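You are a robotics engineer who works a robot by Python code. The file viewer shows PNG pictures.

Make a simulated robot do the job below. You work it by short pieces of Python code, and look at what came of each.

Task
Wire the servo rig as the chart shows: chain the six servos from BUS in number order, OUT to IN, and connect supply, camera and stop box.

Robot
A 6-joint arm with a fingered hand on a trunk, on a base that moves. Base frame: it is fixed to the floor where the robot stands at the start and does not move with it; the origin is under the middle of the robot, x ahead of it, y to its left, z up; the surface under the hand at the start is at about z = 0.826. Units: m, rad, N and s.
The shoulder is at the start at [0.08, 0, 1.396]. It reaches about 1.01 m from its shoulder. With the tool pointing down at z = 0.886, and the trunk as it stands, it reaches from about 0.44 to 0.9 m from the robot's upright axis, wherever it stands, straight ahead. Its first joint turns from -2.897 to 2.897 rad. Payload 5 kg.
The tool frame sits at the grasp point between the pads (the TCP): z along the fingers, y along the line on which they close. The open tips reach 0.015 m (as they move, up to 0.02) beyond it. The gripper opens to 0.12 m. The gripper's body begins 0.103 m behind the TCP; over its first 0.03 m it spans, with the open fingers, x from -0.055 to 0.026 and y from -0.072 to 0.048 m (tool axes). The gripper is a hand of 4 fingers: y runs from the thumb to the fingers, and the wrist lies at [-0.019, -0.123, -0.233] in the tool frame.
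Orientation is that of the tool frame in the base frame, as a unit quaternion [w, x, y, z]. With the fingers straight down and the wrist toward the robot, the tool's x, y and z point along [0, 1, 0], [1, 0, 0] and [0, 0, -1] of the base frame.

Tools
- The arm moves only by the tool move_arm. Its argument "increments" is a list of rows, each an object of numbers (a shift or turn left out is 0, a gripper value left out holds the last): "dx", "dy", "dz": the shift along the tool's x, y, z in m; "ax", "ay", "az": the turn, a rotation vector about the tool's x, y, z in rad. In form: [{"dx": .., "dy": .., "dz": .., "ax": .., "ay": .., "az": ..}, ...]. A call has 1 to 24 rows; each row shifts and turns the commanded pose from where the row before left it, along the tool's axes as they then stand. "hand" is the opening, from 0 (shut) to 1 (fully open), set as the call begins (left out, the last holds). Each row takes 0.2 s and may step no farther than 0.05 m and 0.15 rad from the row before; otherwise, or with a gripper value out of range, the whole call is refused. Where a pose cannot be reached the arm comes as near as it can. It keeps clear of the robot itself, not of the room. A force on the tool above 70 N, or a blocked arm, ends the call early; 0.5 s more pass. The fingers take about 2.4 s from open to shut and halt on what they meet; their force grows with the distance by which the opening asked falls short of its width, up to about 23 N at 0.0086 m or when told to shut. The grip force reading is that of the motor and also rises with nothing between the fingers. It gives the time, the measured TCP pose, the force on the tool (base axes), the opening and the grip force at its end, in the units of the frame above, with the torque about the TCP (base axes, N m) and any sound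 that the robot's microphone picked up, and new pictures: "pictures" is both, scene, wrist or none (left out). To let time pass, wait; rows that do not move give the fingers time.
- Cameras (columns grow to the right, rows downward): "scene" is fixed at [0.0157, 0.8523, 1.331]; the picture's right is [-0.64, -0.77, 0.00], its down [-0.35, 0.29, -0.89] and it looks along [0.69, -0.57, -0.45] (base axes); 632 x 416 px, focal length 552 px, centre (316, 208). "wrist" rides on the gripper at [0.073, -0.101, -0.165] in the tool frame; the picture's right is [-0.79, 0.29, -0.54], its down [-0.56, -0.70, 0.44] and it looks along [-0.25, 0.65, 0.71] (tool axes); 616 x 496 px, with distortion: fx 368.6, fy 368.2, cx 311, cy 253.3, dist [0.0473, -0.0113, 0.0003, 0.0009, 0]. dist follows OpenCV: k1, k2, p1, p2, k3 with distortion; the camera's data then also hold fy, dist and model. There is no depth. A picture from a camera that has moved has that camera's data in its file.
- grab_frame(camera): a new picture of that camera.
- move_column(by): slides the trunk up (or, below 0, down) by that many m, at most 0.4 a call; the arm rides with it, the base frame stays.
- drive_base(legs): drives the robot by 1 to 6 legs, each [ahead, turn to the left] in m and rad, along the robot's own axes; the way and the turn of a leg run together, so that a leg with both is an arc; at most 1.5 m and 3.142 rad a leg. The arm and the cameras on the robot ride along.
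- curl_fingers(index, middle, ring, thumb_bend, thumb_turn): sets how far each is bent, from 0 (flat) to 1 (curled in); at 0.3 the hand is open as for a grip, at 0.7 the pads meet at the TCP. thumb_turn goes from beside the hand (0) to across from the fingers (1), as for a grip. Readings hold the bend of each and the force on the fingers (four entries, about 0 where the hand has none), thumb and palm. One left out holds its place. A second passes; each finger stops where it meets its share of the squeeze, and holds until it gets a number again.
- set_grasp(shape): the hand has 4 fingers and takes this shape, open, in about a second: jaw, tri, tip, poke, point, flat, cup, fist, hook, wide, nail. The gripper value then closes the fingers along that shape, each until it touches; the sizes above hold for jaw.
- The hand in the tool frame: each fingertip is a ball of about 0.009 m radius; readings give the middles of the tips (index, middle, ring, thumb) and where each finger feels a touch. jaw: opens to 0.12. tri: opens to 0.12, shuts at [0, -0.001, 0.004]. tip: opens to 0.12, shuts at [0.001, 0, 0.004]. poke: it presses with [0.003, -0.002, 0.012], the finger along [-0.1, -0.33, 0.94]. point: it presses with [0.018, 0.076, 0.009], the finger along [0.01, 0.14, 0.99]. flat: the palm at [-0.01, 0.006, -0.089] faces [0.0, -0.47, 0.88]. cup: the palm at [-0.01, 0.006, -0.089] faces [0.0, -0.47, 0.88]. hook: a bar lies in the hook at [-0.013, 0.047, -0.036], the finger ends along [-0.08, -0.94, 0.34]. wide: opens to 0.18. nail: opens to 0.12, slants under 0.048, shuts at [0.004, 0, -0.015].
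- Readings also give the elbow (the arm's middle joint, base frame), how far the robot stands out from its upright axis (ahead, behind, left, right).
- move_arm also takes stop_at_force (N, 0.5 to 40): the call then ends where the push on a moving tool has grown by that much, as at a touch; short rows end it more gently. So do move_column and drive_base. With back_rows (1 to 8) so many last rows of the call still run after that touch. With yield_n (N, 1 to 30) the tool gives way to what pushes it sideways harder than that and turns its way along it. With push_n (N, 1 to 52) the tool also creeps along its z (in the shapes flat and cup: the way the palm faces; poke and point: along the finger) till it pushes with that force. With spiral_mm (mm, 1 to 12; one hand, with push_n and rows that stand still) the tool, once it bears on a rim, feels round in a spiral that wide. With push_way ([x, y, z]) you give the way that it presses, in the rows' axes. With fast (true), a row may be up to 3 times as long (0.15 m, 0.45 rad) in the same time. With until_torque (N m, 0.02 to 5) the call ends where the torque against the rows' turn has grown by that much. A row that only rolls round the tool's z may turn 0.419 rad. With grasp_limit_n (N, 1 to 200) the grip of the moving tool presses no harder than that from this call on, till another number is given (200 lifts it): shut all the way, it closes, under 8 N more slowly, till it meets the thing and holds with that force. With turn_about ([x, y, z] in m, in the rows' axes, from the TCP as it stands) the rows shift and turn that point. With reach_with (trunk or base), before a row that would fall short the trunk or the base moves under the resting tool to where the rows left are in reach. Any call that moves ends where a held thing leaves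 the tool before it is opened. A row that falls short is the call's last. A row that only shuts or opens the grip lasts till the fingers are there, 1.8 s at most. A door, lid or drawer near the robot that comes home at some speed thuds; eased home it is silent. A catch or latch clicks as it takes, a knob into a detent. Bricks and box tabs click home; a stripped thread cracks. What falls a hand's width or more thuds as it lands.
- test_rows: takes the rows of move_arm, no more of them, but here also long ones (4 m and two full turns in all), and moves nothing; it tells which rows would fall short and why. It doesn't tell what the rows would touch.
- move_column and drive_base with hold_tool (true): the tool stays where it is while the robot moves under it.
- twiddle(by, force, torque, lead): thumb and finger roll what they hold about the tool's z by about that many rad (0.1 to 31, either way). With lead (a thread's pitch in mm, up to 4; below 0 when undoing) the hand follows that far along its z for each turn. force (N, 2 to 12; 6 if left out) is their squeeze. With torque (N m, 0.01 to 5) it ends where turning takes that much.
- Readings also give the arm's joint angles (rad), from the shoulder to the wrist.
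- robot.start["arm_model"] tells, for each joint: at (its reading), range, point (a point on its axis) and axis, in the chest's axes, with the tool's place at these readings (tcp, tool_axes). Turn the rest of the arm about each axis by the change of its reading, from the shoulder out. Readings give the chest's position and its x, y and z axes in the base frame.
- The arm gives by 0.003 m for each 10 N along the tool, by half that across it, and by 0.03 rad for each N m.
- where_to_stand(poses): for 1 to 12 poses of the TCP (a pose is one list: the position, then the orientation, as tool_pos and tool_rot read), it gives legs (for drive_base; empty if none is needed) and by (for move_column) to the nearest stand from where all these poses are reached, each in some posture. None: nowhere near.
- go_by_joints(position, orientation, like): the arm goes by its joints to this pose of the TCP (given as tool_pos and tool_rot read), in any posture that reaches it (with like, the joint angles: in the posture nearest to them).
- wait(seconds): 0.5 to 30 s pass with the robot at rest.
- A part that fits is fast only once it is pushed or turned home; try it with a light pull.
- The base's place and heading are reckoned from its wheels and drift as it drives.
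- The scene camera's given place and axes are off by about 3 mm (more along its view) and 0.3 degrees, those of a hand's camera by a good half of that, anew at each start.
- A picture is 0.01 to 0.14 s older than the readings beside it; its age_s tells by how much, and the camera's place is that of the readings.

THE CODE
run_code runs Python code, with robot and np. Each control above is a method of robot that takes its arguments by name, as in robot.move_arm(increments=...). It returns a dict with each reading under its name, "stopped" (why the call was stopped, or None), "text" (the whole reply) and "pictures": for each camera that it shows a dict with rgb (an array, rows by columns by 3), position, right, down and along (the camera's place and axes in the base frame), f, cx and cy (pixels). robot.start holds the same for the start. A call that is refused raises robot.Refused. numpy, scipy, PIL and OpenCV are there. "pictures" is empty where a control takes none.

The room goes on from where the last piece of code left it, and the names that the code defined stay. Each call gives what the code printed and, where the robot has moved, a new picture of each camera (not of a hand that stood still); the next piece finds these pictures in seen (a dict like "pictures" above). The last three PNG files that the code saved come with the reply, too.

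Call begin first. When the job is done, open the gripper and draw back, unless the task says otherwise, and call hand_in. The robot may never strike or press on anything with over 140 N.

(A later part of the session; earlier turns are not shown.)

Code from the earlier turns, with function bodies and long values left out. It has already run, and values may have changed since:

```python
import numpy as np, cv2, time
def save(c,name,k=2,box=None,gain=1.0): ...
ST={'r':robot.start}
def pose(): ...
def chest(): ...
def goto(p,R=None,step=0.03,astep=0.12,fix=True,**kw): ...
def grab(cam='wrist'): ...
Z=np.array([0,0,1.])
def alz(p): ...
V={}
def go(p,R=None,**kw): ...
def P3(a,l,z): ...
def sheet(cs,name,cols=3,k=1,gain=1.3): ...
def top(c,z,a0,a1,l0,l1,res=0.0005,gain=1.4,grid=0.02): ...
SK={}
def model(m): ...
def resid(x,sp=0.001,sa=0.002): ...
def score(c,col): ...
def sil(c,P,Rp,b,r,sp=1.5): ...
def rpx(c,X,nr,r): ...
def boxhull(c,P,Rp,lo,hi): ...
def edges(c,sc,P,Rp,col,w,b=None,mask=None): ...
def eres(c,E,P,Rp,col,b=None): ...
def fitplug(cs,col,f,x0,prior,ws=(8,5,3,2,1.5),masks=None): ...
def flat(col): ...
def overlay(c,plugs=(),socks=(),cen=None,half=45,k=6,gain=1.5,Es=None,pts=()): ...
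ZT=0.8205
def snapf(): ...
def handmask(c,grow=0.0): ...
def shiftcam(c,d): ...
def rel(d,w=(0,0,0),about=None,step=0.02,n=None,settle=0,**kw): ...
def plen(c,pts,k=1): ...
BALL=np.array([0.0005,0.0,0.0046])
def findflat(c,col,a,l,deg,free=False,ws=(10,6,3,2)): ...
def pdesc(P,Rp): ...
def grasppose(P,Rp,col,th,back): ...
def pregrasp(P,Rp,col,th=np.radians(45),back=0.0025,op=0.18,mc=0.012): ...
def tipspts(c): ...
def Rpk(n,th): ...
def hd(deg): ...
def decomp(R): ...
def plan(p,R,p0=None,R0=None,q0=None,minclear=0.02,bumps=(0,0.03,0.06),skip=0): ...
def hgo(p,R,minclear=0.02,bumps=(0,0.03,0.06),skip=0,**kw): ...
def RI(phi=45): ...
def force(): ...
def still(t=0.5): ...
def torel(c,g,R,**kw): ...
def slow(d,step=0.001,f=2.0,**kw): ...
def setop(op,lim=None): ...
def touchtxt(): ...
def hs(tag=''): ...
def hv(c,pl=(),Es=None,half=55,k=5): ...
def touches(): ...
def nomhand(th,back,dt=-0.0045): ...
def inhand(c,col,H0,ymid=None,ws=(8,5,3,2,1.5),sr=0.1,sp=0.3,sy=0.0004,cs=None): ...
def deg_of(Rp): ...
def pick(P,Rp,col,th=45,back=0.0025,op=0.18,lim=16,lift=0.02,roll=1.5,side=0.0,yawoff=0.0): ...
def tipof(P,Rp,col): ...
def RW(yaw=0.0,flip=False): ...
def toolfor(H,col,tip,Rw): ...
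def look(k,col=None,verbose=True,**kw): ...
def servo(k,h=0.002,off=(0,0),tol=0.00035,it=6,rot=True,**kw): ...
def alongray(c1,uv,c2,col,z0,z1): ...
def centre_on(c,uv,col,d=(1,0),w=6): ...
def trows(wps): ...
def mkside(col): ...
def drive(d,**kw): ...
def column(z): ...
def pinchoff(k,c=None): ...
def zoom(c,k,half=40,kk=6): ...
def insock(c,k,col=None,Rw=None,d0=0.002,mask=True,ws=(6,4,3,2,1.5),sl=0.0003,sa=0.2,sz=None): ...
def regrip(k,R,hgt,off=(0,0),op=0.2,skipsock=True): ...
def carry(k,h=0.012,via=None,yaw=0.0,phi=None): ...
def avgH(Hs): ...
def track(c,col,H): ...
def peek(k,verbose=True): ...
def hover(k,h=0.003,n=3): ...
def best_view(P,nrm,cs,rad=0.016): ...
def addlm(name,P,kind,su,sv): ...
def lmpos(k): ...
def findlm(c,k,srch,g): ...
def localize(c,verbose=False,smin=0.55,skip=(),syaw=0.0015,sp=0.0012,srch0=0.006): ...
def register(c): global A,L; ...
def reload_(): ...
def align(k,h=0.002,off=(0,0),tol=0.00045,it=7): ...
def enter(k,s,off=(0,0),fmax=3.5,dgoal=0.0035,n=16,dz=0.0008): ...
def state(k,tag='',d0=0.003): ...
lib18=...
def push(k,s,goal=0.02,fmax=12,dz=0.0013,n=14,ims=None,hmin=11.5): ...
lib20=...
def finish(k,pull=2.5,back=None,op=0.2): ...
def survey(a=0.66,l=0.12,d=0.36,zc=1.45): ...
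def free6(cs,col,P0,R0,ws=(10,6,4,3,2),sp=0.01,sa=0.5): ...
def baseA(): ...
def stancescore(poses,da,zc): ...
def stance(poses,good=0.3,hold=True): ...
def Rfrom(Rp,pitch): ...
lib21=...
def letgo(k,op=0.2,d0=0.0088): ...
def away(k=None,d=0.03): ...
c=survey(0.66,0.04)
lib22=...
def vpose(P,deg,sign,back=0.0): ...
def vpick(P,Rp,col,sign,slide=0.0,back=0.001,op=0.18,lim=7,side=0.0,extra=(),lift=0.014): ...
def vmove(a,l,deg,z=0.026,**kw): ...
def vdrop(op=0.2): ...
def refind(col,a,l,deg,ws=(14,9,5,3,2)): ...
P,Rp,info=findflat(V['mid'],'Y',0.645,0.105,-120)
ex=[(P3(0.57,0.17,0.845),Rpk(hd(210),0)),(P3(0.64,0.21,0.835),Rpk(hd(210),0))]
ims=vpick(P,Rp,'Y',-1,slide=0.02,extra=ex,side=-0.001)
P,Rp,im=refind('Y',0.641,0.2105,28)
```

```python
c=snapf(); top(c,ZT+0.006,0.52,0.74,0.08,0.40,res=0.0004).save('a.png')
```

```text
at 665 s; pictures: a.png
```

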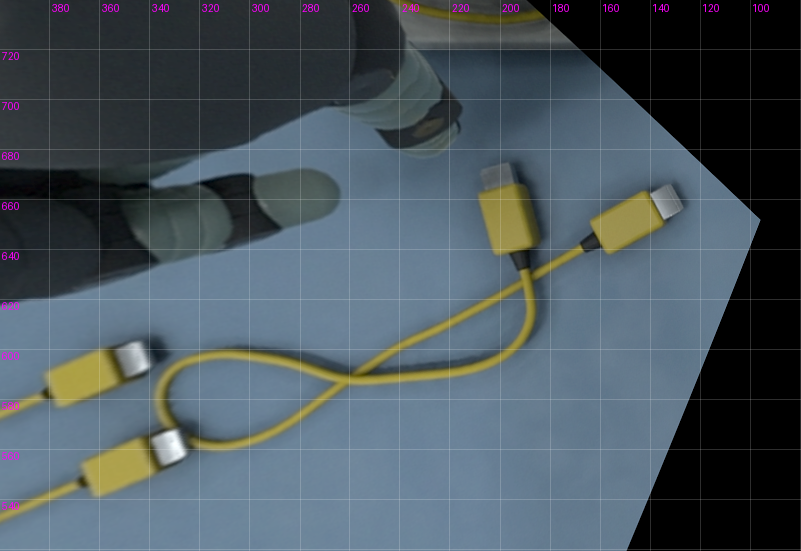

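```python
lib22+=r'''
def tpick(P,Rp,col,k,th=45,extra=(),**kw):
    g,R,n=grasppose(P,Rp,col,np.radians(th),0.004); ps=[(g,R),(g-0.045*n+0.075*Z,R)]+list(extra)
    if k: 
        pk=SK[k][1]+0.03*Z
        if stancescore(ps+[(pk,RI(45))],0,chest()[0][2])<0.15:
            try: stance(ps+[(pk,RI(45))],good=0.15)
            except RuntimeError: stance(ps,good=0.15)
    else: stance(ps,good=0.15)
    return pick(P,Rp,col,th=th,**kw)
def edge_in(k,goal=0.0038,fmax=7.2,yaw=0.0,via=None,docarry=True):
    if docarry: carry(k,yaw=yaw,via=via)
    o=hover(k); s=align(k); s=enter(k,s); ims=s['ims'][-1:]
    if s['st']!='in': return s['st'],ims
    s=state(k,d0=-s['e'][2]); s=push(k,s,goal=goal,fmax=fmax,dz=0.0009,n=9); ims+=s['ims'][-1:]
    if s['x'][0]<0.003: return 'shallow',ims
    im,info=letgo(k,op=0.19,d0=s['x'][0]); ST['x']=info['x']
    return ('standing' if info['x'][0]>0.0025 and info['n']>20 else 'unclear'),ims+[im]
'''
exec(lib22)
ims=tpick(P,Rp,'Y','2OUT'); st,im2=edge_in('2OUT'); print(st); sheet(ims[1:]+im2,'a.png',cols=4)
```

```text
stance: now 0.03 -> 0.49  drive -0.170 chest 1.46
base [-0.0562, -0.0142, 0.262]
pre A 0.6492 L 0.1992 z 0.8261 deg 15.0 66 0.09 1.0
STOPPED: stopped in row 8: the force on the tool changed by as much as was asked; th
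press z 0.8340 F [-0.7 -0.   0.9] ff [0.4, 0.0, 0.0, 1.2] w 0.0199 tips [0.0022, 0.0166, 0.004] [0.0006, -0.0175, 0.0025] ['touch: [[-0.0024, 0.0137, 0.0107], -, -, [-0.0052, -0.0166, 0.0117]]']
held z 0.8564 F [ 0.  -0.2 -0.1] ff [2.3, 0.0, 0.0, 2.3] w 0.0151 tips [0.0019, 0.0161, 0.005] [0.0, -0.0155, 0.0026] ['touch: [[0.002, 0.0098, 0.0051], -, -, [-0.0002, -0.0071, 0.0041]]']
in hand: centre [ 1.7  0.7 11.2] pitch 46.1 w [-0.003 -0.999 -0.034] pinch at(n,w,t) [-5.4 -0.   4.7] n=32 med 0.06 inl 1.00
loc [ 1.  -3.6  0.2] rot [ 0.6  0.2 -1.3] sd [0.11 0.07 0.09] n 32 med err 0.09 max 0.53
2OUT tip-socket (A,L,Z) [ 1.75  0.18 11.53] tilt [-2.2  2.9  2.9] | socks 27 sd [0.1  0.07 0.08] | in hand: centre [ 1.   0.7 12.1] pitch 43.1 w [-0.069 -0.997 -0.026] pinch at(n,w,t) [-5.3 -0.   5.7] n=35 med 0.07 inl 1.00
2OUT tip-socket (A,L,Z) [0.6  0.03 6.07] tilt [1.2 1.  1.3] | socks 21 sd [0.11 0.08 0.07] | in hand: centre [ 1.1  0.9 12.7] pitch 42.0 w [-0.069 -0.998  0.003] pinch at(n,w,t) [-5.7 -0.   6. ] n=34 med 0.04 inl 1.00
2OUT tip-socket (A,L,Z) [0.23 1.02 5.84] tilt [1.5 0.7 1.7] | socks 21 sd [0.11 0.09 0.08] | in hand: centre [ 1.1  1.  12.8] pitch 42.3 w [-0.07  -0.997  0.01 ] pinch at(n,w,t) [-5.8 -0.   5.9] n=34 med 0.05 inl 1.00
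2OUT tip-socket (A,L,Z) [-0.76  0.28  2.82] tilt [1.4 0.8 1. ] | socks 19 sd [0.12 0.09 0.08] | in hand: centre [ 1.1  0.9 12.7] pitch 42.2 w [-0.063 -0.998  0.002] pinch at(n,w,t) [-5.8 -0.   5.7] n=32 med 0.04 inl 1.00
  tip [-0.8  0.1  2.8] F [-0.2 -0.3 -0.3] ff 2.9 shift [-0.   0.1] n 34 med 0.07 socks 19
  tip [0.7 0.1 2.1] F [ 0.  -0.2 -0.1] ff 2.9 shift [-0.1  0. ] n 33 med 0.06 socks 19
  tip [-0.  -0.6  2. ] F [ 0.1 -0.4 -0.2] ff 3.0 shift [-0.  0.] n 33 med 0.05 socks 20
  tip [0.3 0.8 1.8] F [ 0.   0.3 -0.3] ff 2.9 shift [-0.1  0.1] n 34 med 0.07 socks 19
  tip [-0.5  0.2  2.7] F [ 0.2  0.1 -0.4] ff 2.9 shift [-0.   0.1] n 34 med 0.05 socks 19
  tip [ 0.1 -0.7  2.5] F [-0.2  0.1  0.2] ff 2.9 shift [-0.1  0.1] n 34 med 0.05 socks 21
  tip [ 0.1 -0.7  2.5] F [-0.3 -0.   0. ] ff 3.0 shift [-0.1  0.1] n 34 med 0.07 socks 21
  tip [-0.3  0.2  2.4] F [ 0.1  0.1 -0.4] ff 2.9 shift [-0.  0.] n 33 med 0.05 socks 20
  tip [ 0.2 -0.7  2.1] F [ 0.1 -0.2 -0.3] ff 2.8 shift [-0.1  0.1] n 34 med 0.15 socks 20
  tip [0.6 0.8 0.6] F [0.1 0.1 0. ] ff 2.9 shift [-0.1  0. ] n 33 med 0.06 socks 19
  tip [-0.2  0.2  1.4] F [-0.   0.2 -0.4] ff 2.9 shift [-0.1  0.1] n 33 med 0.05 socks 19
  tip [-0.1  0.2  0.2] F [-0.2  0.1 -0.5] ff 3.0 shift [-0.   0.1] n 33 med 0.08 socks 18
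  tip [-0.2  0.2 -0.5] F [-0.5  0.4  0.2] ff 3.0 shift [-0.1 -0.1] n 33 med 0.11 socks 19
  tip [-0.2  0.2 -0.4] F [-0.2  0.1  0.7] ff 3.0 shift [-0.  -0.2] n 33 med 0.08 socks 19
  tip [-0.2  0.2 -1. ] F [-0.2  0.2  1.5] ff 3.1 shift [-0.  -0.4] n 32 med 0.06 socks 19
  tip [-0.1 -0.2 -1.4] F [-0.7  0.4  1.9] ff 3.3 shift [-0.4 -0.5] n 32 med 0.11 socks 18
  tip [ 0.1  0.1 -2. ] F [-0.1  0.3  2.2] ff 6.6 shift [-0.2 -0.4] n 32 med 0.14 socks 18
  tip [ 0.1 -0.2 -2.7] F [-0.6  0.5  3.1] ff 7.2 shift [-0.3 -1. ] n 30 med 0.10 socks 17
  tip [ 0.1 -0.2 -2.7] F [-0.6 -0.2  2.8] ff 7.2 shift [-0.3 -1. ] n 31 med 0.13 socks 17
  tip [ 0.3 -0.  -2.8] F [-1.3 -0.1  4.5] ff 7.2 shift [-0.2 -1.3] n 32 med 0.13 socks 18
enter: in
  pinch [-5.2 -1.  23.7] on plug [-4.2 -0.4  4.8] F [-0.8 -0.2  4.2] ff 7.3 depth 2.4 lean -0 -3 yaw 2 n=33
  pinch [-4.9 -0.8 22.8] on plug [-4.  -1.1  3.7] F [-1.4 -0.3  5.1] ff 7.4 depth 2.9 lean -3 -4 yaw 0 n=30
  pinch [-4.2  0.6 22.9] on plug [-4.1 -0.9  4.7] F [-1.4 -1.7  4.8] ff 6.5 depth 3.3 lean 1 -1 yaw 0 n=30
  pinch [-4.1  1.  22.6] on plug [-3.8 -1.   4.6] F [-1.5 -1.7  5.9] ff 6.6 depth 3.4 lean 1 0 yaw 1 n=30
  pinch [-5.5  1.  22. ] on plug [-3.7 -1.   4.2] F [-1.6 -1.4  5.5] ff 6.5 depth 3.4 lean -4 1 yaw 2 n=32
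  pinch [-4.4  1.  21.7] on plug [-3.7 -0.8  4.2] F [-1.8 -1.   6.3] ff 6.5 depth 3.8 lean -1 1 yaw 2 n=31
no snap
released: depth 4.1 off [-0.1  0.1] top leans (A,L) -0.3 -1.4 yaw 3.0 sd [0.9 1.6 2.2] n=49 med 0.13 F [-0.1  0.  -0. ]
standing
at 748 s; pictures: scene, wrist, a.png
```

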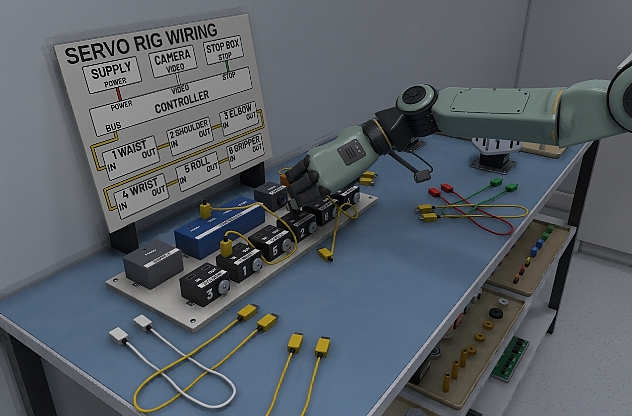

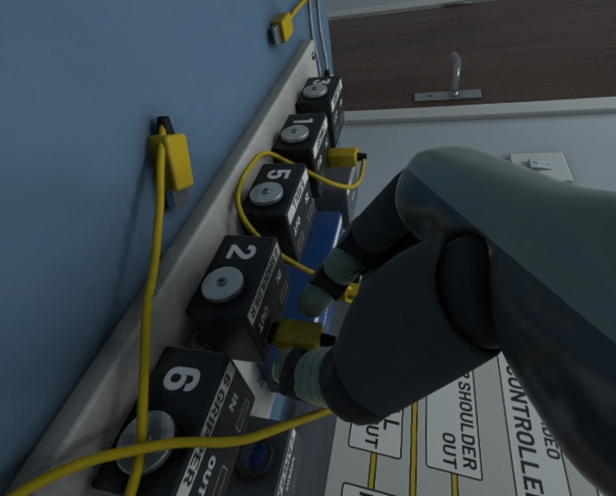

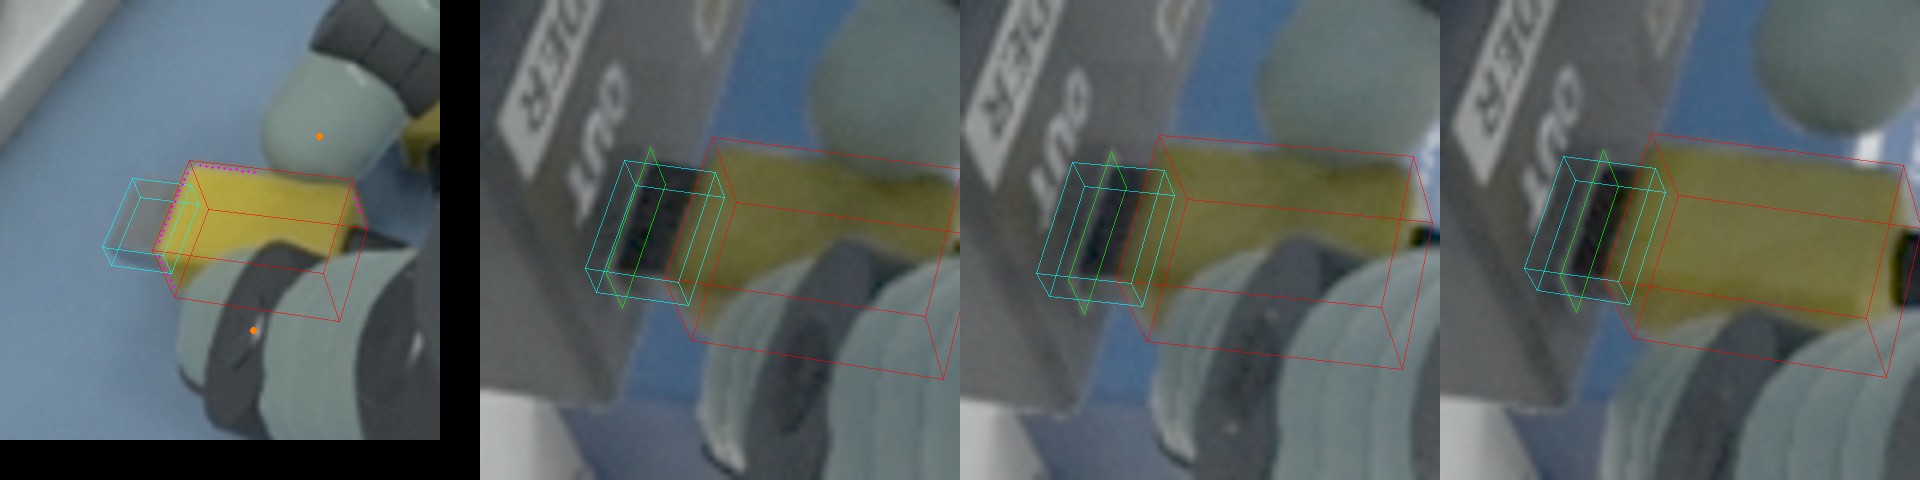

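```python
lib18=lib18.replace("def peek(k,verbose=True):","def peek(k,verbose=False):").replace("    print(tag,' pinch',e.round(1)","    ST['log']=(tag,' pinch',e.round(1)").replace("o=look(k,sp=0.1,np_=3)","o=look(k,verbose=False,sp=0.1,np_=3)").replace("o=look(k,sp=0.06);","o=look(k,verbose=(i==n-1),sp=0.06);")
lib20=lib20.replace("print('enter:',st)","print('enter:',st,'steps',i,'tip',(s['e']*1000).round(1),'F',alz(s['F']).round(1))").replace("print('snap' if snap else 'no snap')","print('snap' if snap else 'no snap',[(round(a*1000,1),round(float(b),1)) for a,b in tr],*ST['log'])").replace("    snap=False; ims=[] if ims is None else ims","    snap=False; tr=[]; ims=[] if ims is None else ims").replace("s=state(k,d0=x[0]); ims.append(s['im'])","s=state(k,d0=x[0]); ims.append(s['im']); tr.append((float(s['x'][0]),s['F'][2]))")
lib22+=r'''
def RT(phi=28): return Rpk(hd(90),-np.radians(phi))
def tolook(k,k2,phi=28):
    R=RT(phi); p=SK[k][1]+0.024*Z-R@BALL; pre=p-0.035*R[:,2]+0.012*Z
    if pose()[0][2]<0.95: go(pose()[0]+Z*(0.95-pose()[0][2]))
    stance([(p,R),(pre+0.03*Z,R),(SK[k2][1]+0.02*Z,R),(SK[k2][1]+0.08*Z,R),pose()],good=0.2)
    hgo(pre+0.035*Z,R); setop(0.17); still(); register(snapf()); p=SK[k][1]+0.024*Z-R@BALL; pre=p-0.035*R[:,2]+0.012*Z
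    goto(pre,R); still(); c,li=localize(snapf(),skip=(k,)); ST['Rw']=RW(np.radians(-90)); ST['col']='Ys'
    P,Rp,info=insock(c,k,d0=0.004,sa=0.1); print(info['txt'],li['n'])
    return P,Rp,info,overlay(c,[(P,Rp,'Ys')],[k],cen=(280,340),half=80,k=4,gain=1.8)
'''
reload_()
away(); P,Rp,info,im=tolook('2OUT','1OUT'); im.save('a.png')
```

```text
stance: now -0.00 -> 0.49  drive 0.058 chest 1.38
base [-0.0015, -0.0027, 0.274]
chest z 1.3806 [0.04, 0.363, 0.0, 1.621, 0.749, -1.236, -1.808]
loc [-0.9 -2.7  0.7] rot [-1.2  0.3 -3.1] sd [0.09 0.07 0.09] n 34 med err 0.08 max 0.21
depth 4.7 off [-0.1 -0.1] top leans (A,L) 0.3 -1.2 yaw 3.3 sd [1.2 0.6 0.8] n=62 med 0.13 34
at 760 s; pictures: scene, wrist, a.png
```

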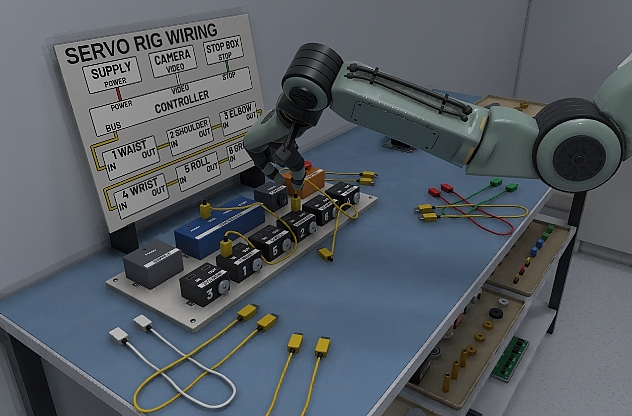

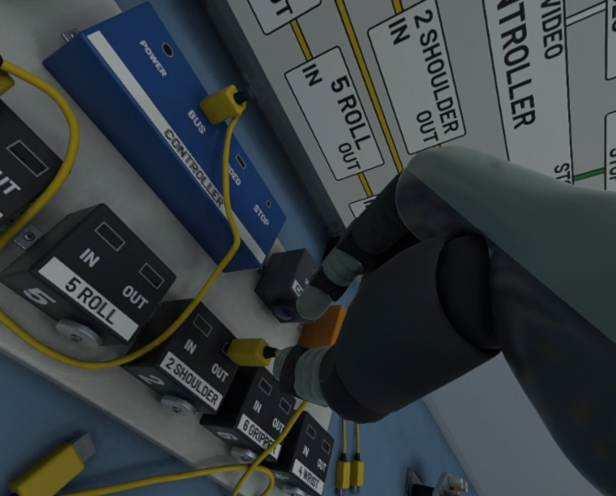

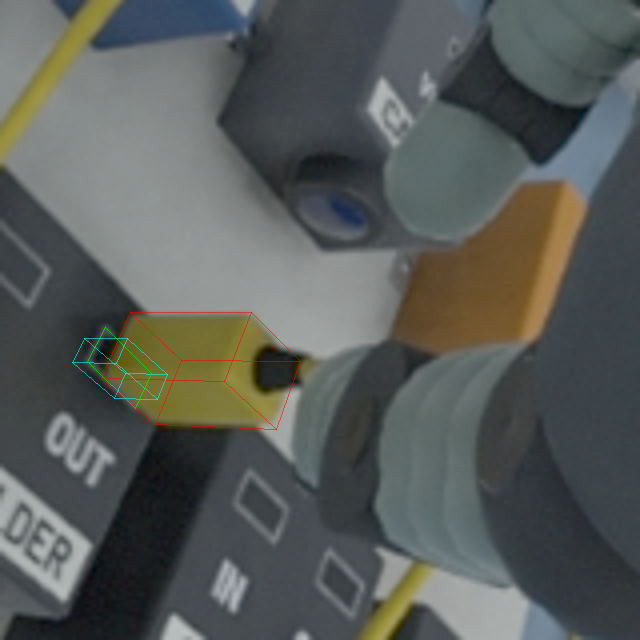

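```python
lib22+=r'''
def tgrab(k,P,Rp,phi=28,lim=9,back=0.006):
    R=RT(phi); e=alz(P-Rp[:,0]*back-SK[k][1])
    c=regrip(k,R,e[2],(e[0],e[1]))
    p,Rt=c['tool']; H0=(Rt.T@(P-p),Rt.T@Rp)
    setop(0,lim); still(1.5); ST['heard']=[]
    rel(0.012*Z,step=0.002); hs('out'); ym=pinch(6,True); c=snapf()
    H,info=inhand(c,'Ys',H0,ymid=ym,sy=0.00015,sp=0.05); print(info['txt']); ST['H']=H; ST['col']='Ys'
    return hv(c,[(*info['world'],'Ys')],info['Es'][0],k=4)
def tcarry(k,h=0.012,up=0.05):
    ST['Rw']=RW(np.radians(-90)); p,R=toolfor(ST['H'],'Ys',SK[k][1]+h*Z,ST['Rw']); p0=pose()[0]
    go(np.r_[p0[:2],p[2]+up],step=0.012); hgo(p+up*Z,R,step=0.015); still(); register(snapf())
    p,R=toolfor(ST['H'],'Ys',SK[k][1]+h*Z,ST['Rw']); goto(p+0.012*Z,R,step=0.008,stop_at_force=3); still()
'''
exec(lib22)
im=tgrab('2OUT',P,Rp); tcarry('1OUT'); o=look('1OUT',sp=0.05); sheet([im,o['im']],'a.png',cols=2)
```

```text
regrip off [-0.2  0.1  0.7] 29
out z 0.9046 F [-0.3  0.1  0.1] ff [9.0, 0.0, 0.0, 9.0] w 0.0067 tips [0.0032, 0.011, 0.0058] [-0.0003, -0.0141, 0.0032] ['touch: [[0.0021, 0.0055, 0.0052], -, -, [0.0003, -0.0063, 0.0034]]']
in hand: centre [ 3.2 -0.8 10.6] pitch 61.8 w [ 0.005 -0.998  0.055] pinch at(n,w,t) [-6.8  0.   1.5] n=28 med 0.15 inl 1.00
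loc [0.4 1.  0.4] rot [-1.   0.3 -0.6] sd [0.09 0.06 0.11] n 30 med err 0.09 max 0.24
1OUT tip-socket (A,L,Z) [-0.29 -1.65 22.54] tilt [-1.5  1.4 -1. ] | socks 32 sd [0.06 0.04 0.08] | in hand: centre [ 3.4 -0.9 10.2] pitch 63.3 w [ 0.008 -0.999  0.031] pinch at(n,w,t) [-6.5  0.   1. ] n=23 med 0.10 inl 0.96
at 779 s; pictures: scene, wrist, a.png
```

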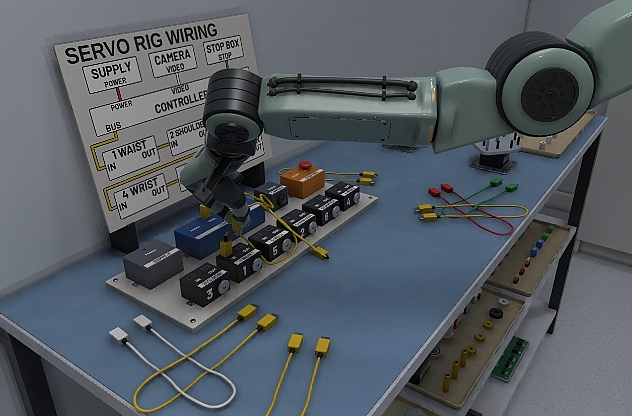

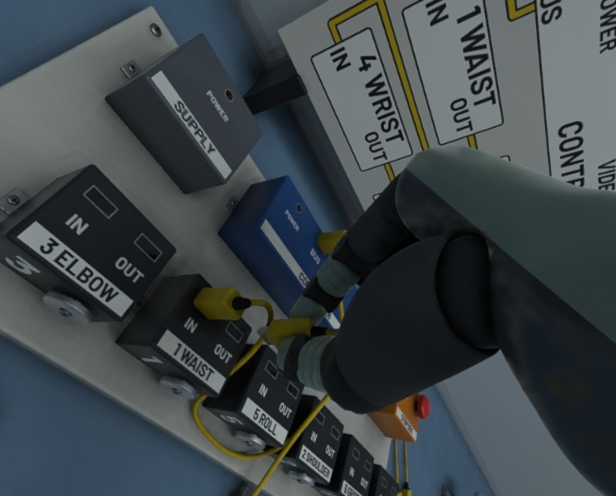

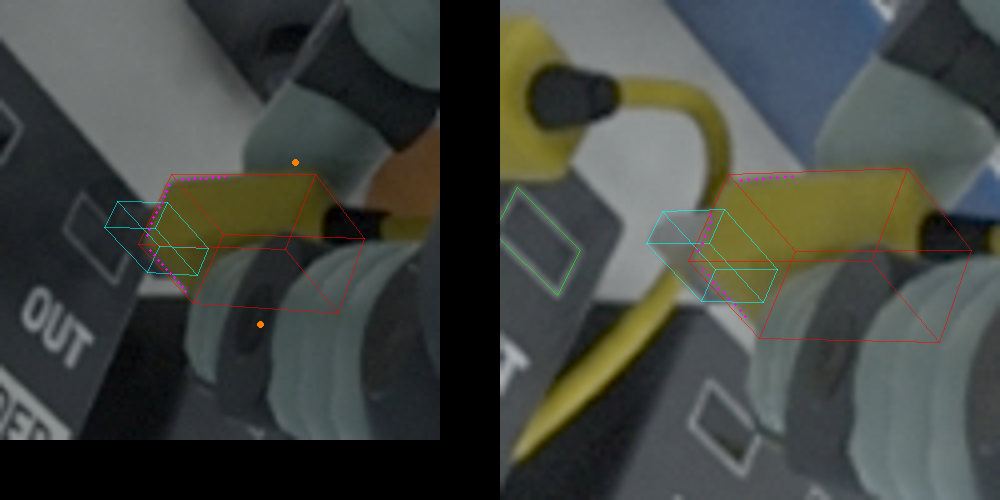

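```python
rel(-0.011*Z,step=0.003,stop_at_force=3)
o=hover('1OUT'); s=align('1OUT'); s=enter('1OUT',s); ims=s['ims'][-1:]
if s['st']=='in':
    setop(0,12); s=state('1OUT',d0=-s['e'][2]); s=push('1OUT',s); ims+=s['ims'][-1:]
    if s['snap']: im,info=letgo('1OUT',op=0.17); ims.append(im)
sheet(ims,'a.png')
```

```text
1OUT tip-socket (A,L,Z) [0.08 0.23 3.33] tilt [ 0.4 -1.5 -1.5] | socks 26 sd [0.05 0.04 0.07] | in hand: centre [ 3.7 -0.9  9.8] pitch 66.3 w [ 0.023 -1.    -0.01 ] pinch at(n,w,t) [-6.1  0.   0.4] n=25 med 0.13 inl 1.00
enter: stuck steps 8 tip [-0.  -0.1 -1.9] F [ 0.2 -0.6  4.3]
at 803 s; pictures: scene, wrist, a.png
```

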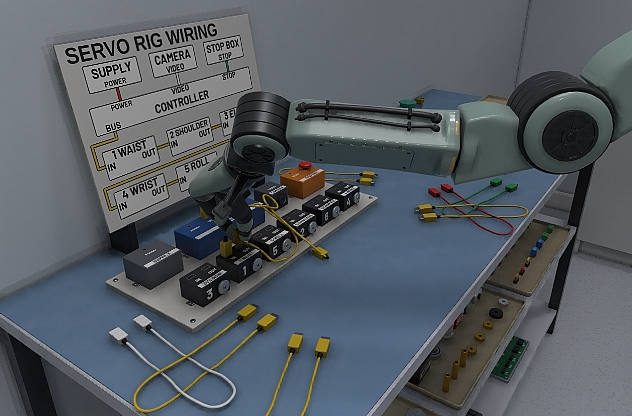

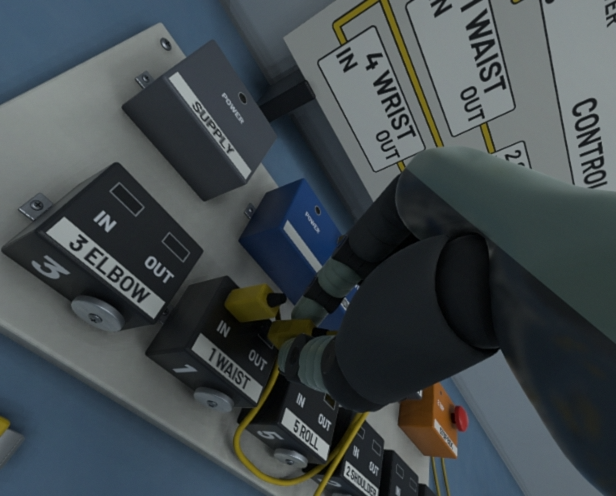

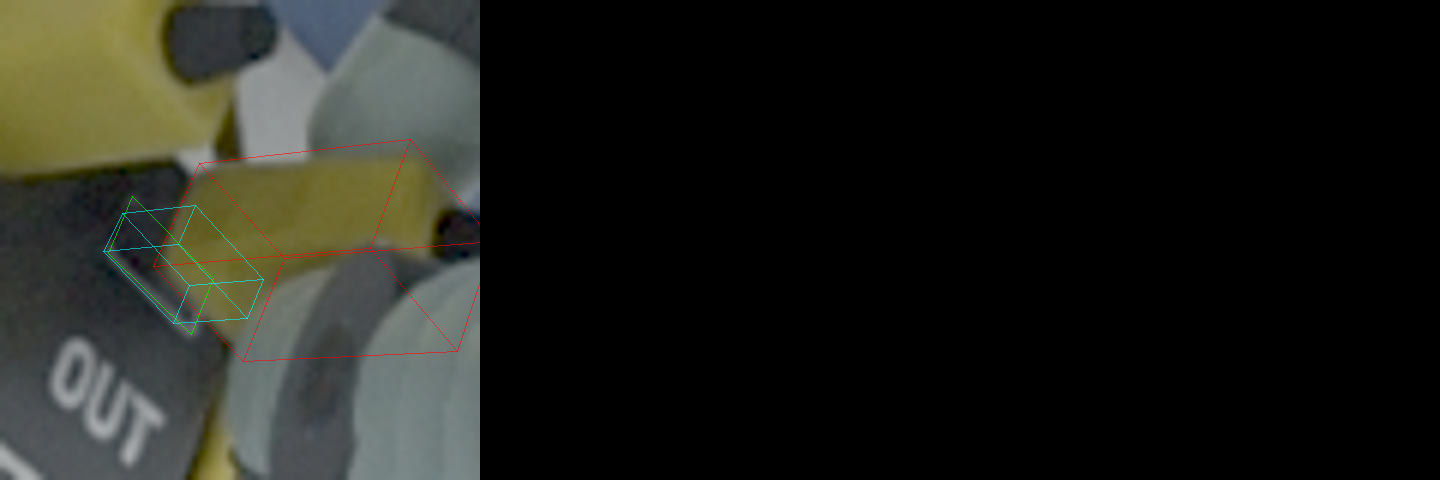

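```python
lib20=lib20.replace("(F[2]>fmax and e[2]<-0.002)","(F[2]>fmax and e[2]<-0.0014)"); exec(lib20); exec(lib21); exec(lib22)
setop(0,12); s=state('1OUT',d0=0.002); print(*ST['log']); s=push('1OUT',s); ims=s['ims'][-1:]
if s['snap']: im,info=letgo('1OUT',op=0.17); ims.append(im)
sheet(ims,'a.png')
```

```text
pinch [-0.3  0.3 25.5] on plug [-5.8  0.9  1.2] F [ 0.5 -0.9  4.3] ff 12.2 depth 2.3 lean 1 -2 yaw -0 n=25
no snap [(2.6, 6.1), (2.7, 7.6), (2.9, 8.9), (3.2, 11.9), (3.0, 12.5), (3.0, 12.9), (3.6, 12.8), (3.4, 12.8), (3.5, 13.1), (3.5, 12.6), (3.1, 11.3), (2.9, 13.7), (3.3, 14.1), (2.9, 13.1)]   pinch [-2.2  2.5 24.1] on plug [-5.   1.5  2. ] F [ 1.5 -2.2 13.1] ff 13.6 depth 2.9 lean -1 0 yaw -0 n=22
at 828 s; pictures: scene, wrist, a.png
```

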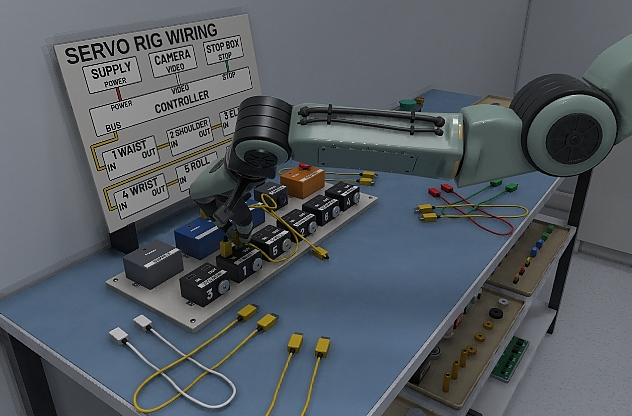

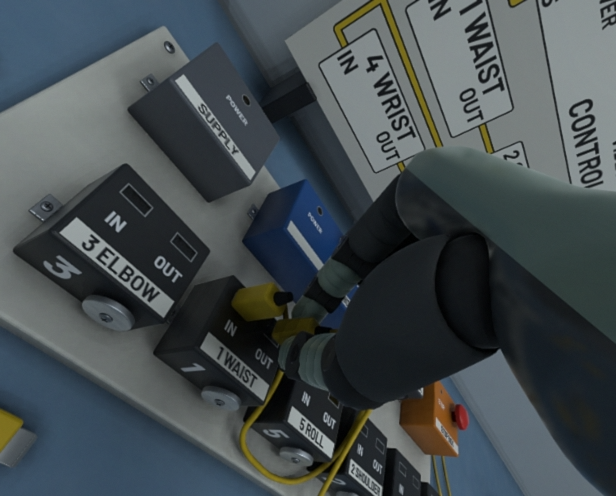

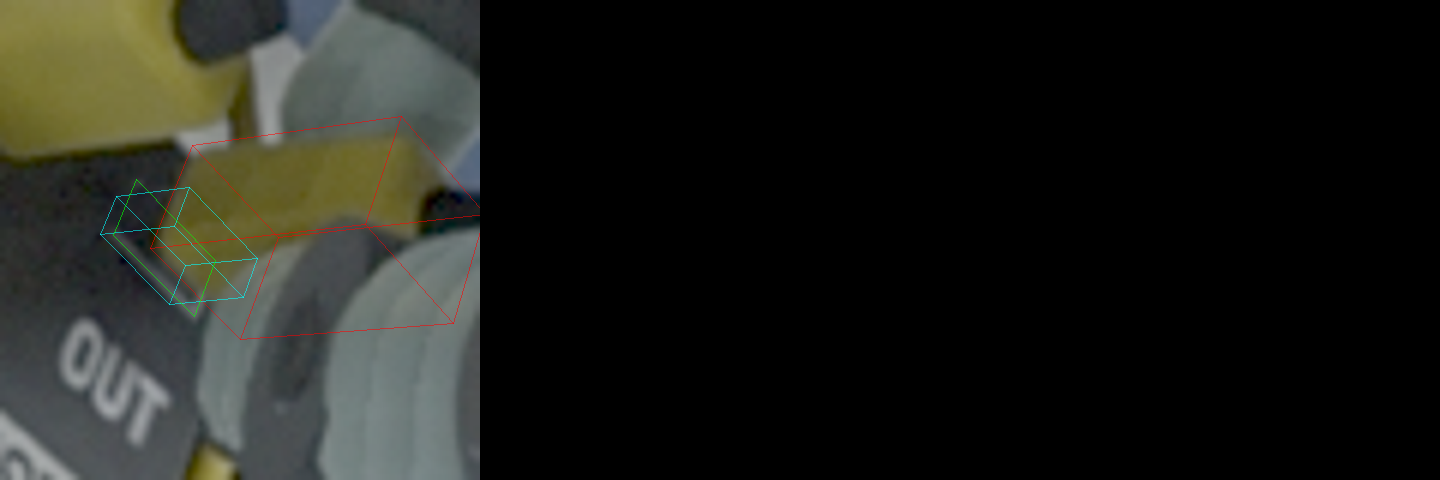

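```python
Fs=[];Ms=[]
for i in range(4):
    F=still(); Fs.append(F); Ms.append(ST['r']['moment'])
r=ST['r']; print(r['finger forces'],touches(),r['fingertips']); F=np.mean(Fs,0); M=np.mean(Ms,0); print(alz(F),alz(M))
c,li=localize(snapf(),True); p,R=c['tool']
print('line of force passes',(alz(p+np.cross(F,M)/(F@F)-SK['1OUT'][1])*1000).round(1))
P1,Rp1,i1=insock(c,'1IN',col='Y',Rw=RW(),d0=0.0088,sa=0.1); print(i1['txt'])
P2,Rp2,i2=insock(c,'1OUT',d0=0.003); print(i2['txt'])
sheet([overlay(c,[],['1OUT'],cen=(280,325),half=60,k=7,gain=2.2,pts=tipspts(c)),save(grab('scene'),'t.png',7,(180,160,300,280),1.5)],'a.png',cols=2)
```

```text
[13.7, 0.1, 0.0, 0.1, 11.5, 0.0] [[0.0028, 0.0064, 0.0061], None, None, [0.0, -0.0057, 0.0025]] [[0.0022, 0.0122, 0.0057], [-0.0106, -0.0032, -0.0693], [-0.0329, -0.0056, -0.0786], [0.0003, -0.0138, 0.0034]]
[ 1.2958 -2.3259 13.3225] [-0.0245 -0.0426 -0.0025]
loc [ 0.7  0.4 -0.7] rot [-1.8  0.6  3.3] sd [0.05 0.03 0.07] n 26 med err 0.12 max 0.35
line of force passes [ 0.8  1.4 27.9]
depth 9.2 off [ 0.  -0.2] top leans (A,L) -0.2 -1.2 yaw 1.3 sd [0.7 0.7 1. ] n=71 med 0.12
depth 3.1 off [-0. -0.] top leans (A,L) -0.8 0.1 yaw -0.6 sd [3.1 2.5 2.1] n=22 med 0.10
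at 830 s; pictures: scene, wrist, a.png
```

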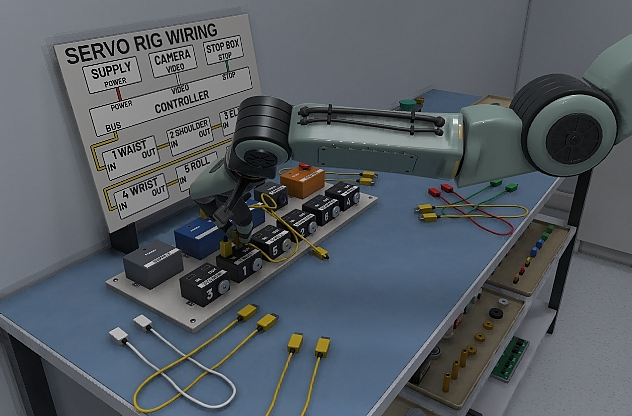

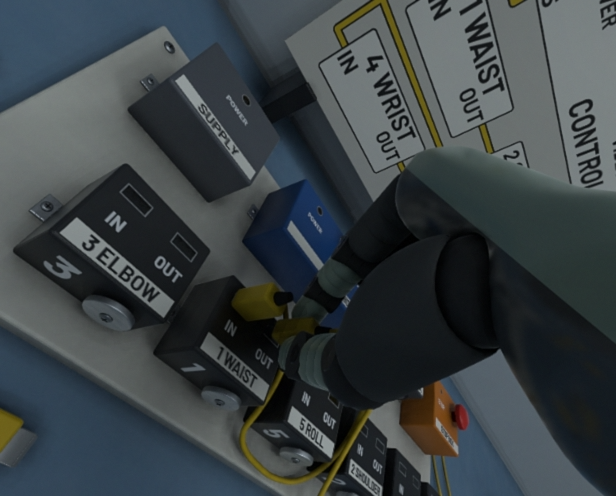

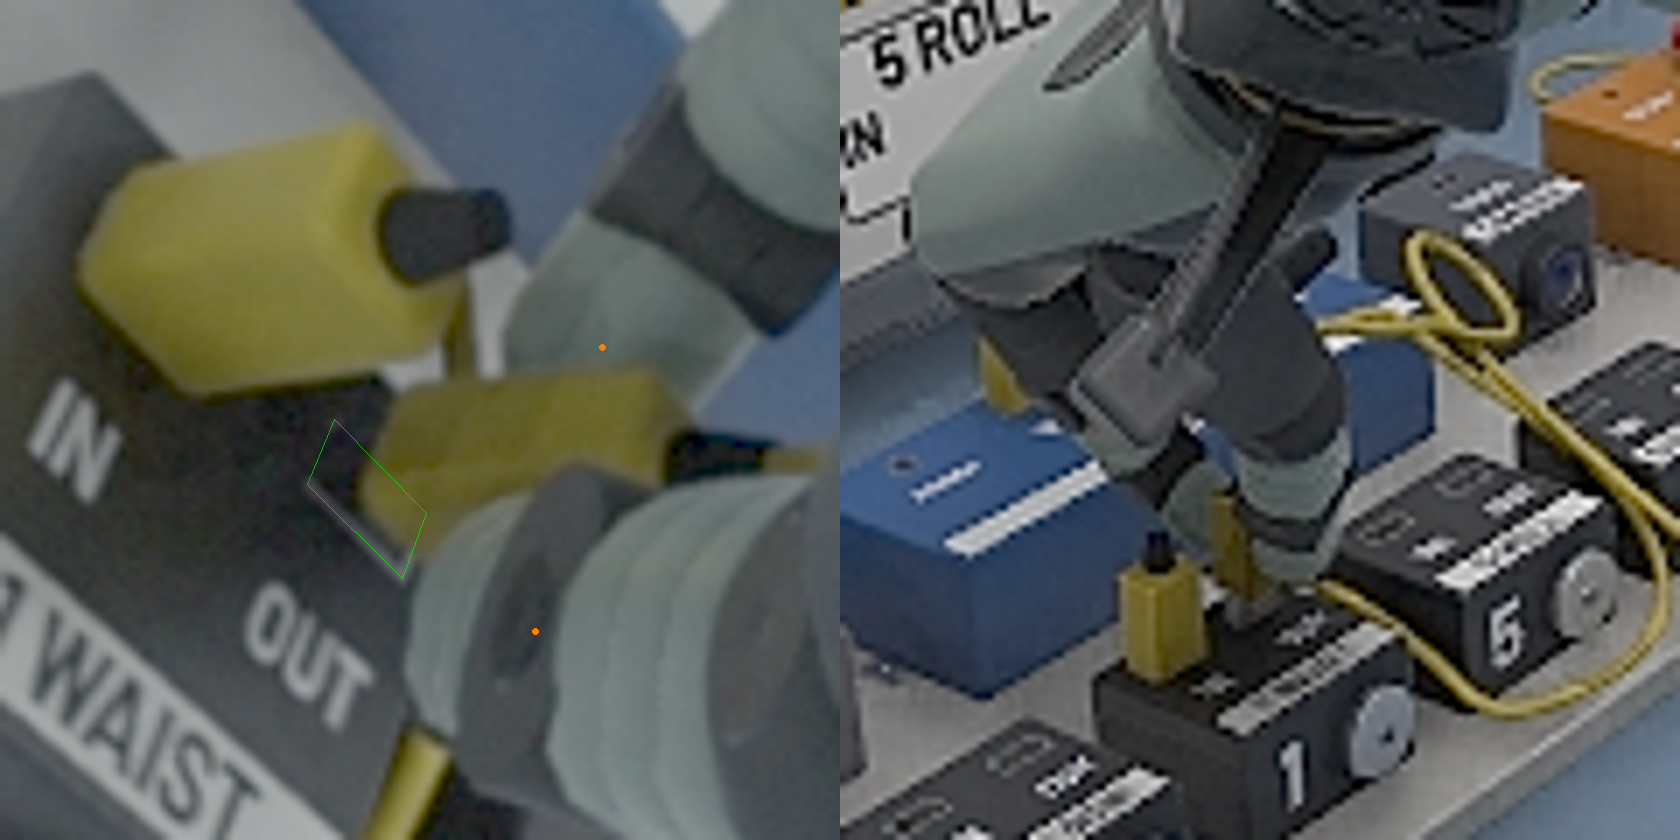

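```python
setop(0,9); rel(0.006*Z,step=0.002); unload(); rel(0.012*Z,step=0.003); hs()
o=look('1OUT',sp=0.1,np_=6); c=o['c']
sheet([overlay(c,[],['1OUT'],cen=(270,325),half=60,k=7,gain=2.2),save(grab('scene'),'t.png',7,(180,160,300,280),1.5)],'a.png',cols=2)
```

```text
z 0.9088 F [0.4 0.2 0. ] ff [9.3, 0.0, 0.0, 9.3] w 0.0044 tips [0.0024, 0.0107, 0.0053] [-0.0013, -0.015, 0.002] ['touch: [[0.002, 0.005, 0.0049], -, -, [0.001, -0.0069, 0.0042]]']
1OUT tip-socket (A,L,Z) [-4.23  0.16 10.78] tilt [-1.4  3.4 -1.4] | socks 27 sd [0.06 0.04 0.08] | in hand: centre [ 1.4 -0.8  8.8] pitch 68.0 w [-0.015 -0.996 -0.093] pinch at(n,w,t) [-4.1  0.   1.4] n=19 med 0.07 inl 1.00
at 838 s; pictures: scene, wrist, a.png
```

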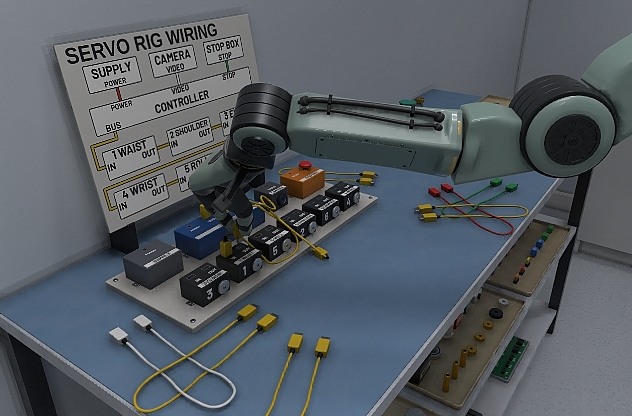

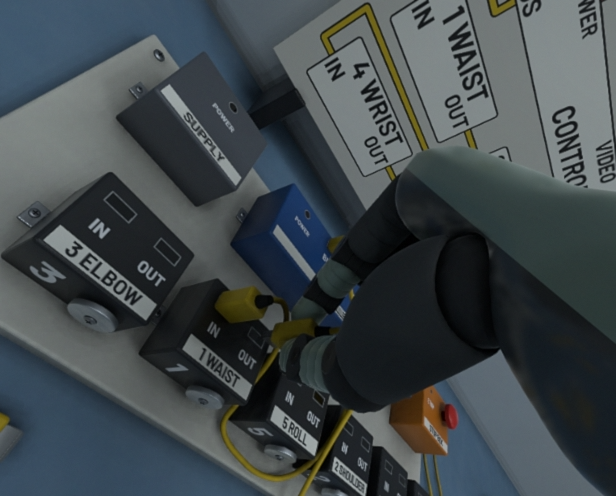

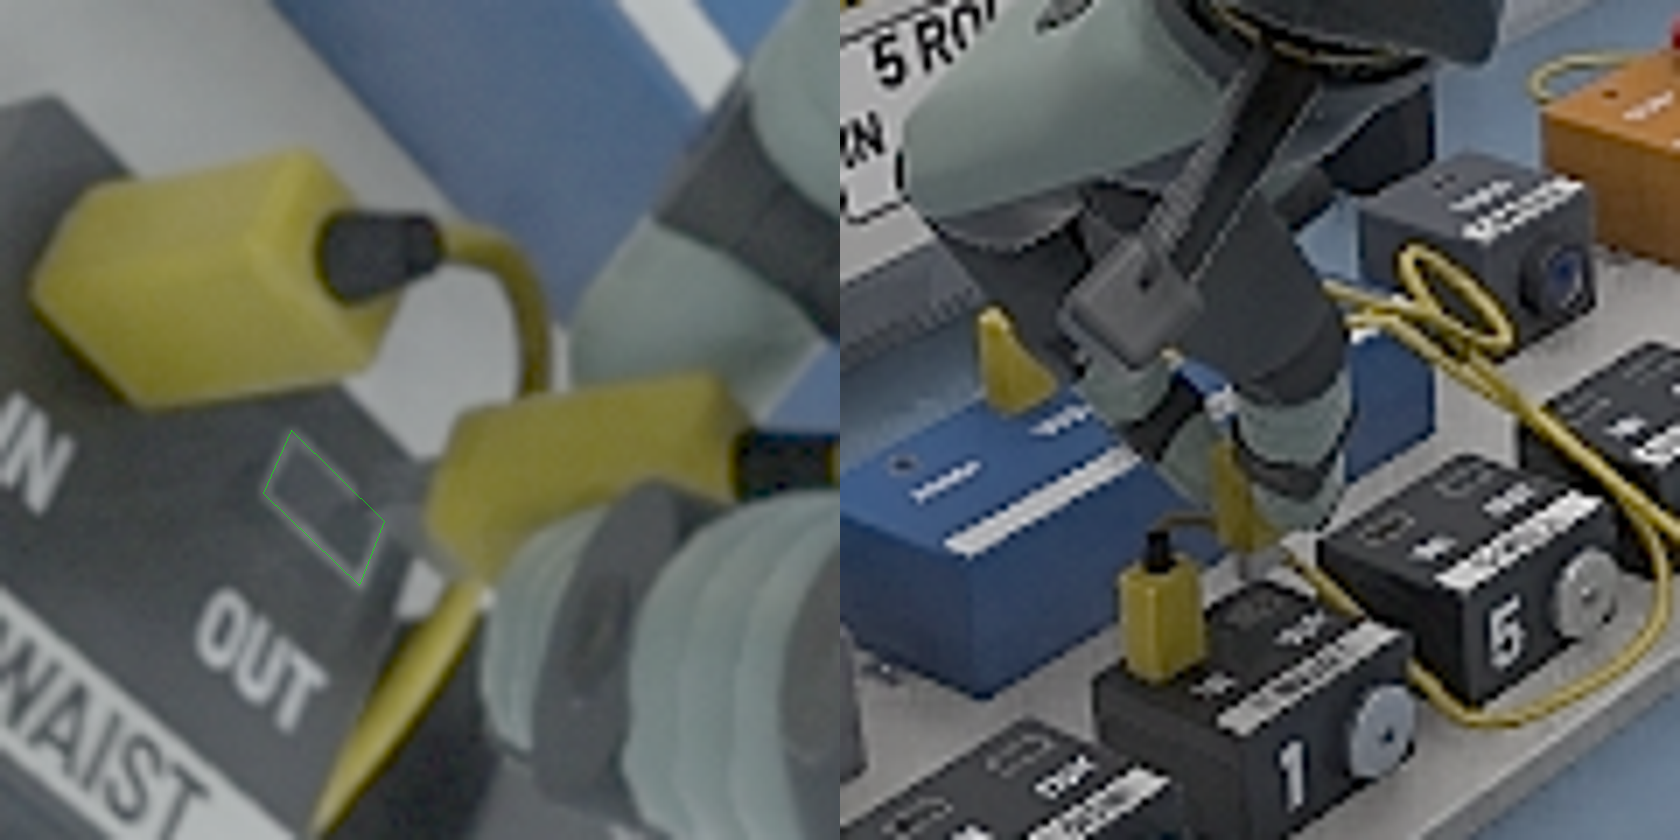

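```python
ST['H']=o['H']
Hs=[]
for d in [(0.004,0,0),(0,0.003,0.004),(0,-0.003,-0.004)]:
    rel(P3(*d),settle=1); o=look('1OUT',sp=0.1,np_=4); Hs.append(o['H'])
ST['H']=avgH(Hs)
o=hover('1OUT'); s=align('1OUT'); s=enter('1OUT',s); ims=s['ims'][-1:]
s=state('1OUT',d0=0.002); print(*ST['log'])
sheet([o['im']]+ims,'a.png')
```

```text
1OUT tip-socket (A,L,Z) [-1.4   1.07 11.63] tilt [-1.   3.4 -0.2] | socks 27 sd [0.05 0.04 0.07] | in hand: centre [ 1.5 -1.1  8.4] pitch 67.7 w [-0.035 -0.996 -0.085] pinch at(n,w,t) [-3.8  0.   1. ] n=20 med 0.08 inl 1.00
1OUT tip-socket (A,L,Z) [ 0.61  3.19 15.24] tilt [-1.1 -0.7  3.7] | socks 27 sd [0.06 0.04 0.08] | in hand: centre [ 1.4 -1.2  8.6] pitch 67.7 w [-0.071 -0.997  0.006] pinch at(n,w,t) [-3.9  0.   1.1] n=20 med 0.12 inl 0.95
1OUT tip-socket (A,L,Z) [-0.26 -0.21 11.9 ] tilt [-3.5  0.9  3.3] | socks 26 sd [0.06 0.04 0.07] | in hand: centre [ 1.7 -1.3  8.4] pitch 70.2 w [-0.076 -0.997 -0.022] pinch at(n,w,t) [-3.9 -0.   0.6] n=21 med 0.06 inl 0.82
1OUT tip-socket (A,L,Z) [ 1.04 -1.2   1.93] tilt [ 1.3 -2.7 -0.8] | socks 27 sd [0.05 0.03 0.07] | in hand: centre [ 1.3 -1.1  9.1] pitch 68.3 w [-0.038 -0.999  0.011] pinch at(n,w,t) [-4.4  0.   1.3] n=26 med 0.16 inl 1.00
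enter: in steps 8 tip [-0.4 -0.2 -1.9] F [ 0.1 -0.5  4.5]
  pinch [-0.9  0.4 23.7] on plug [-5.   1.3  3.3] F [-0.  -0.9  4. ] ff 9.5 depth 3.3 lean 1 -7 yaw 1 n=23
at 863 s; pictures: scene, wrist, a.png
```

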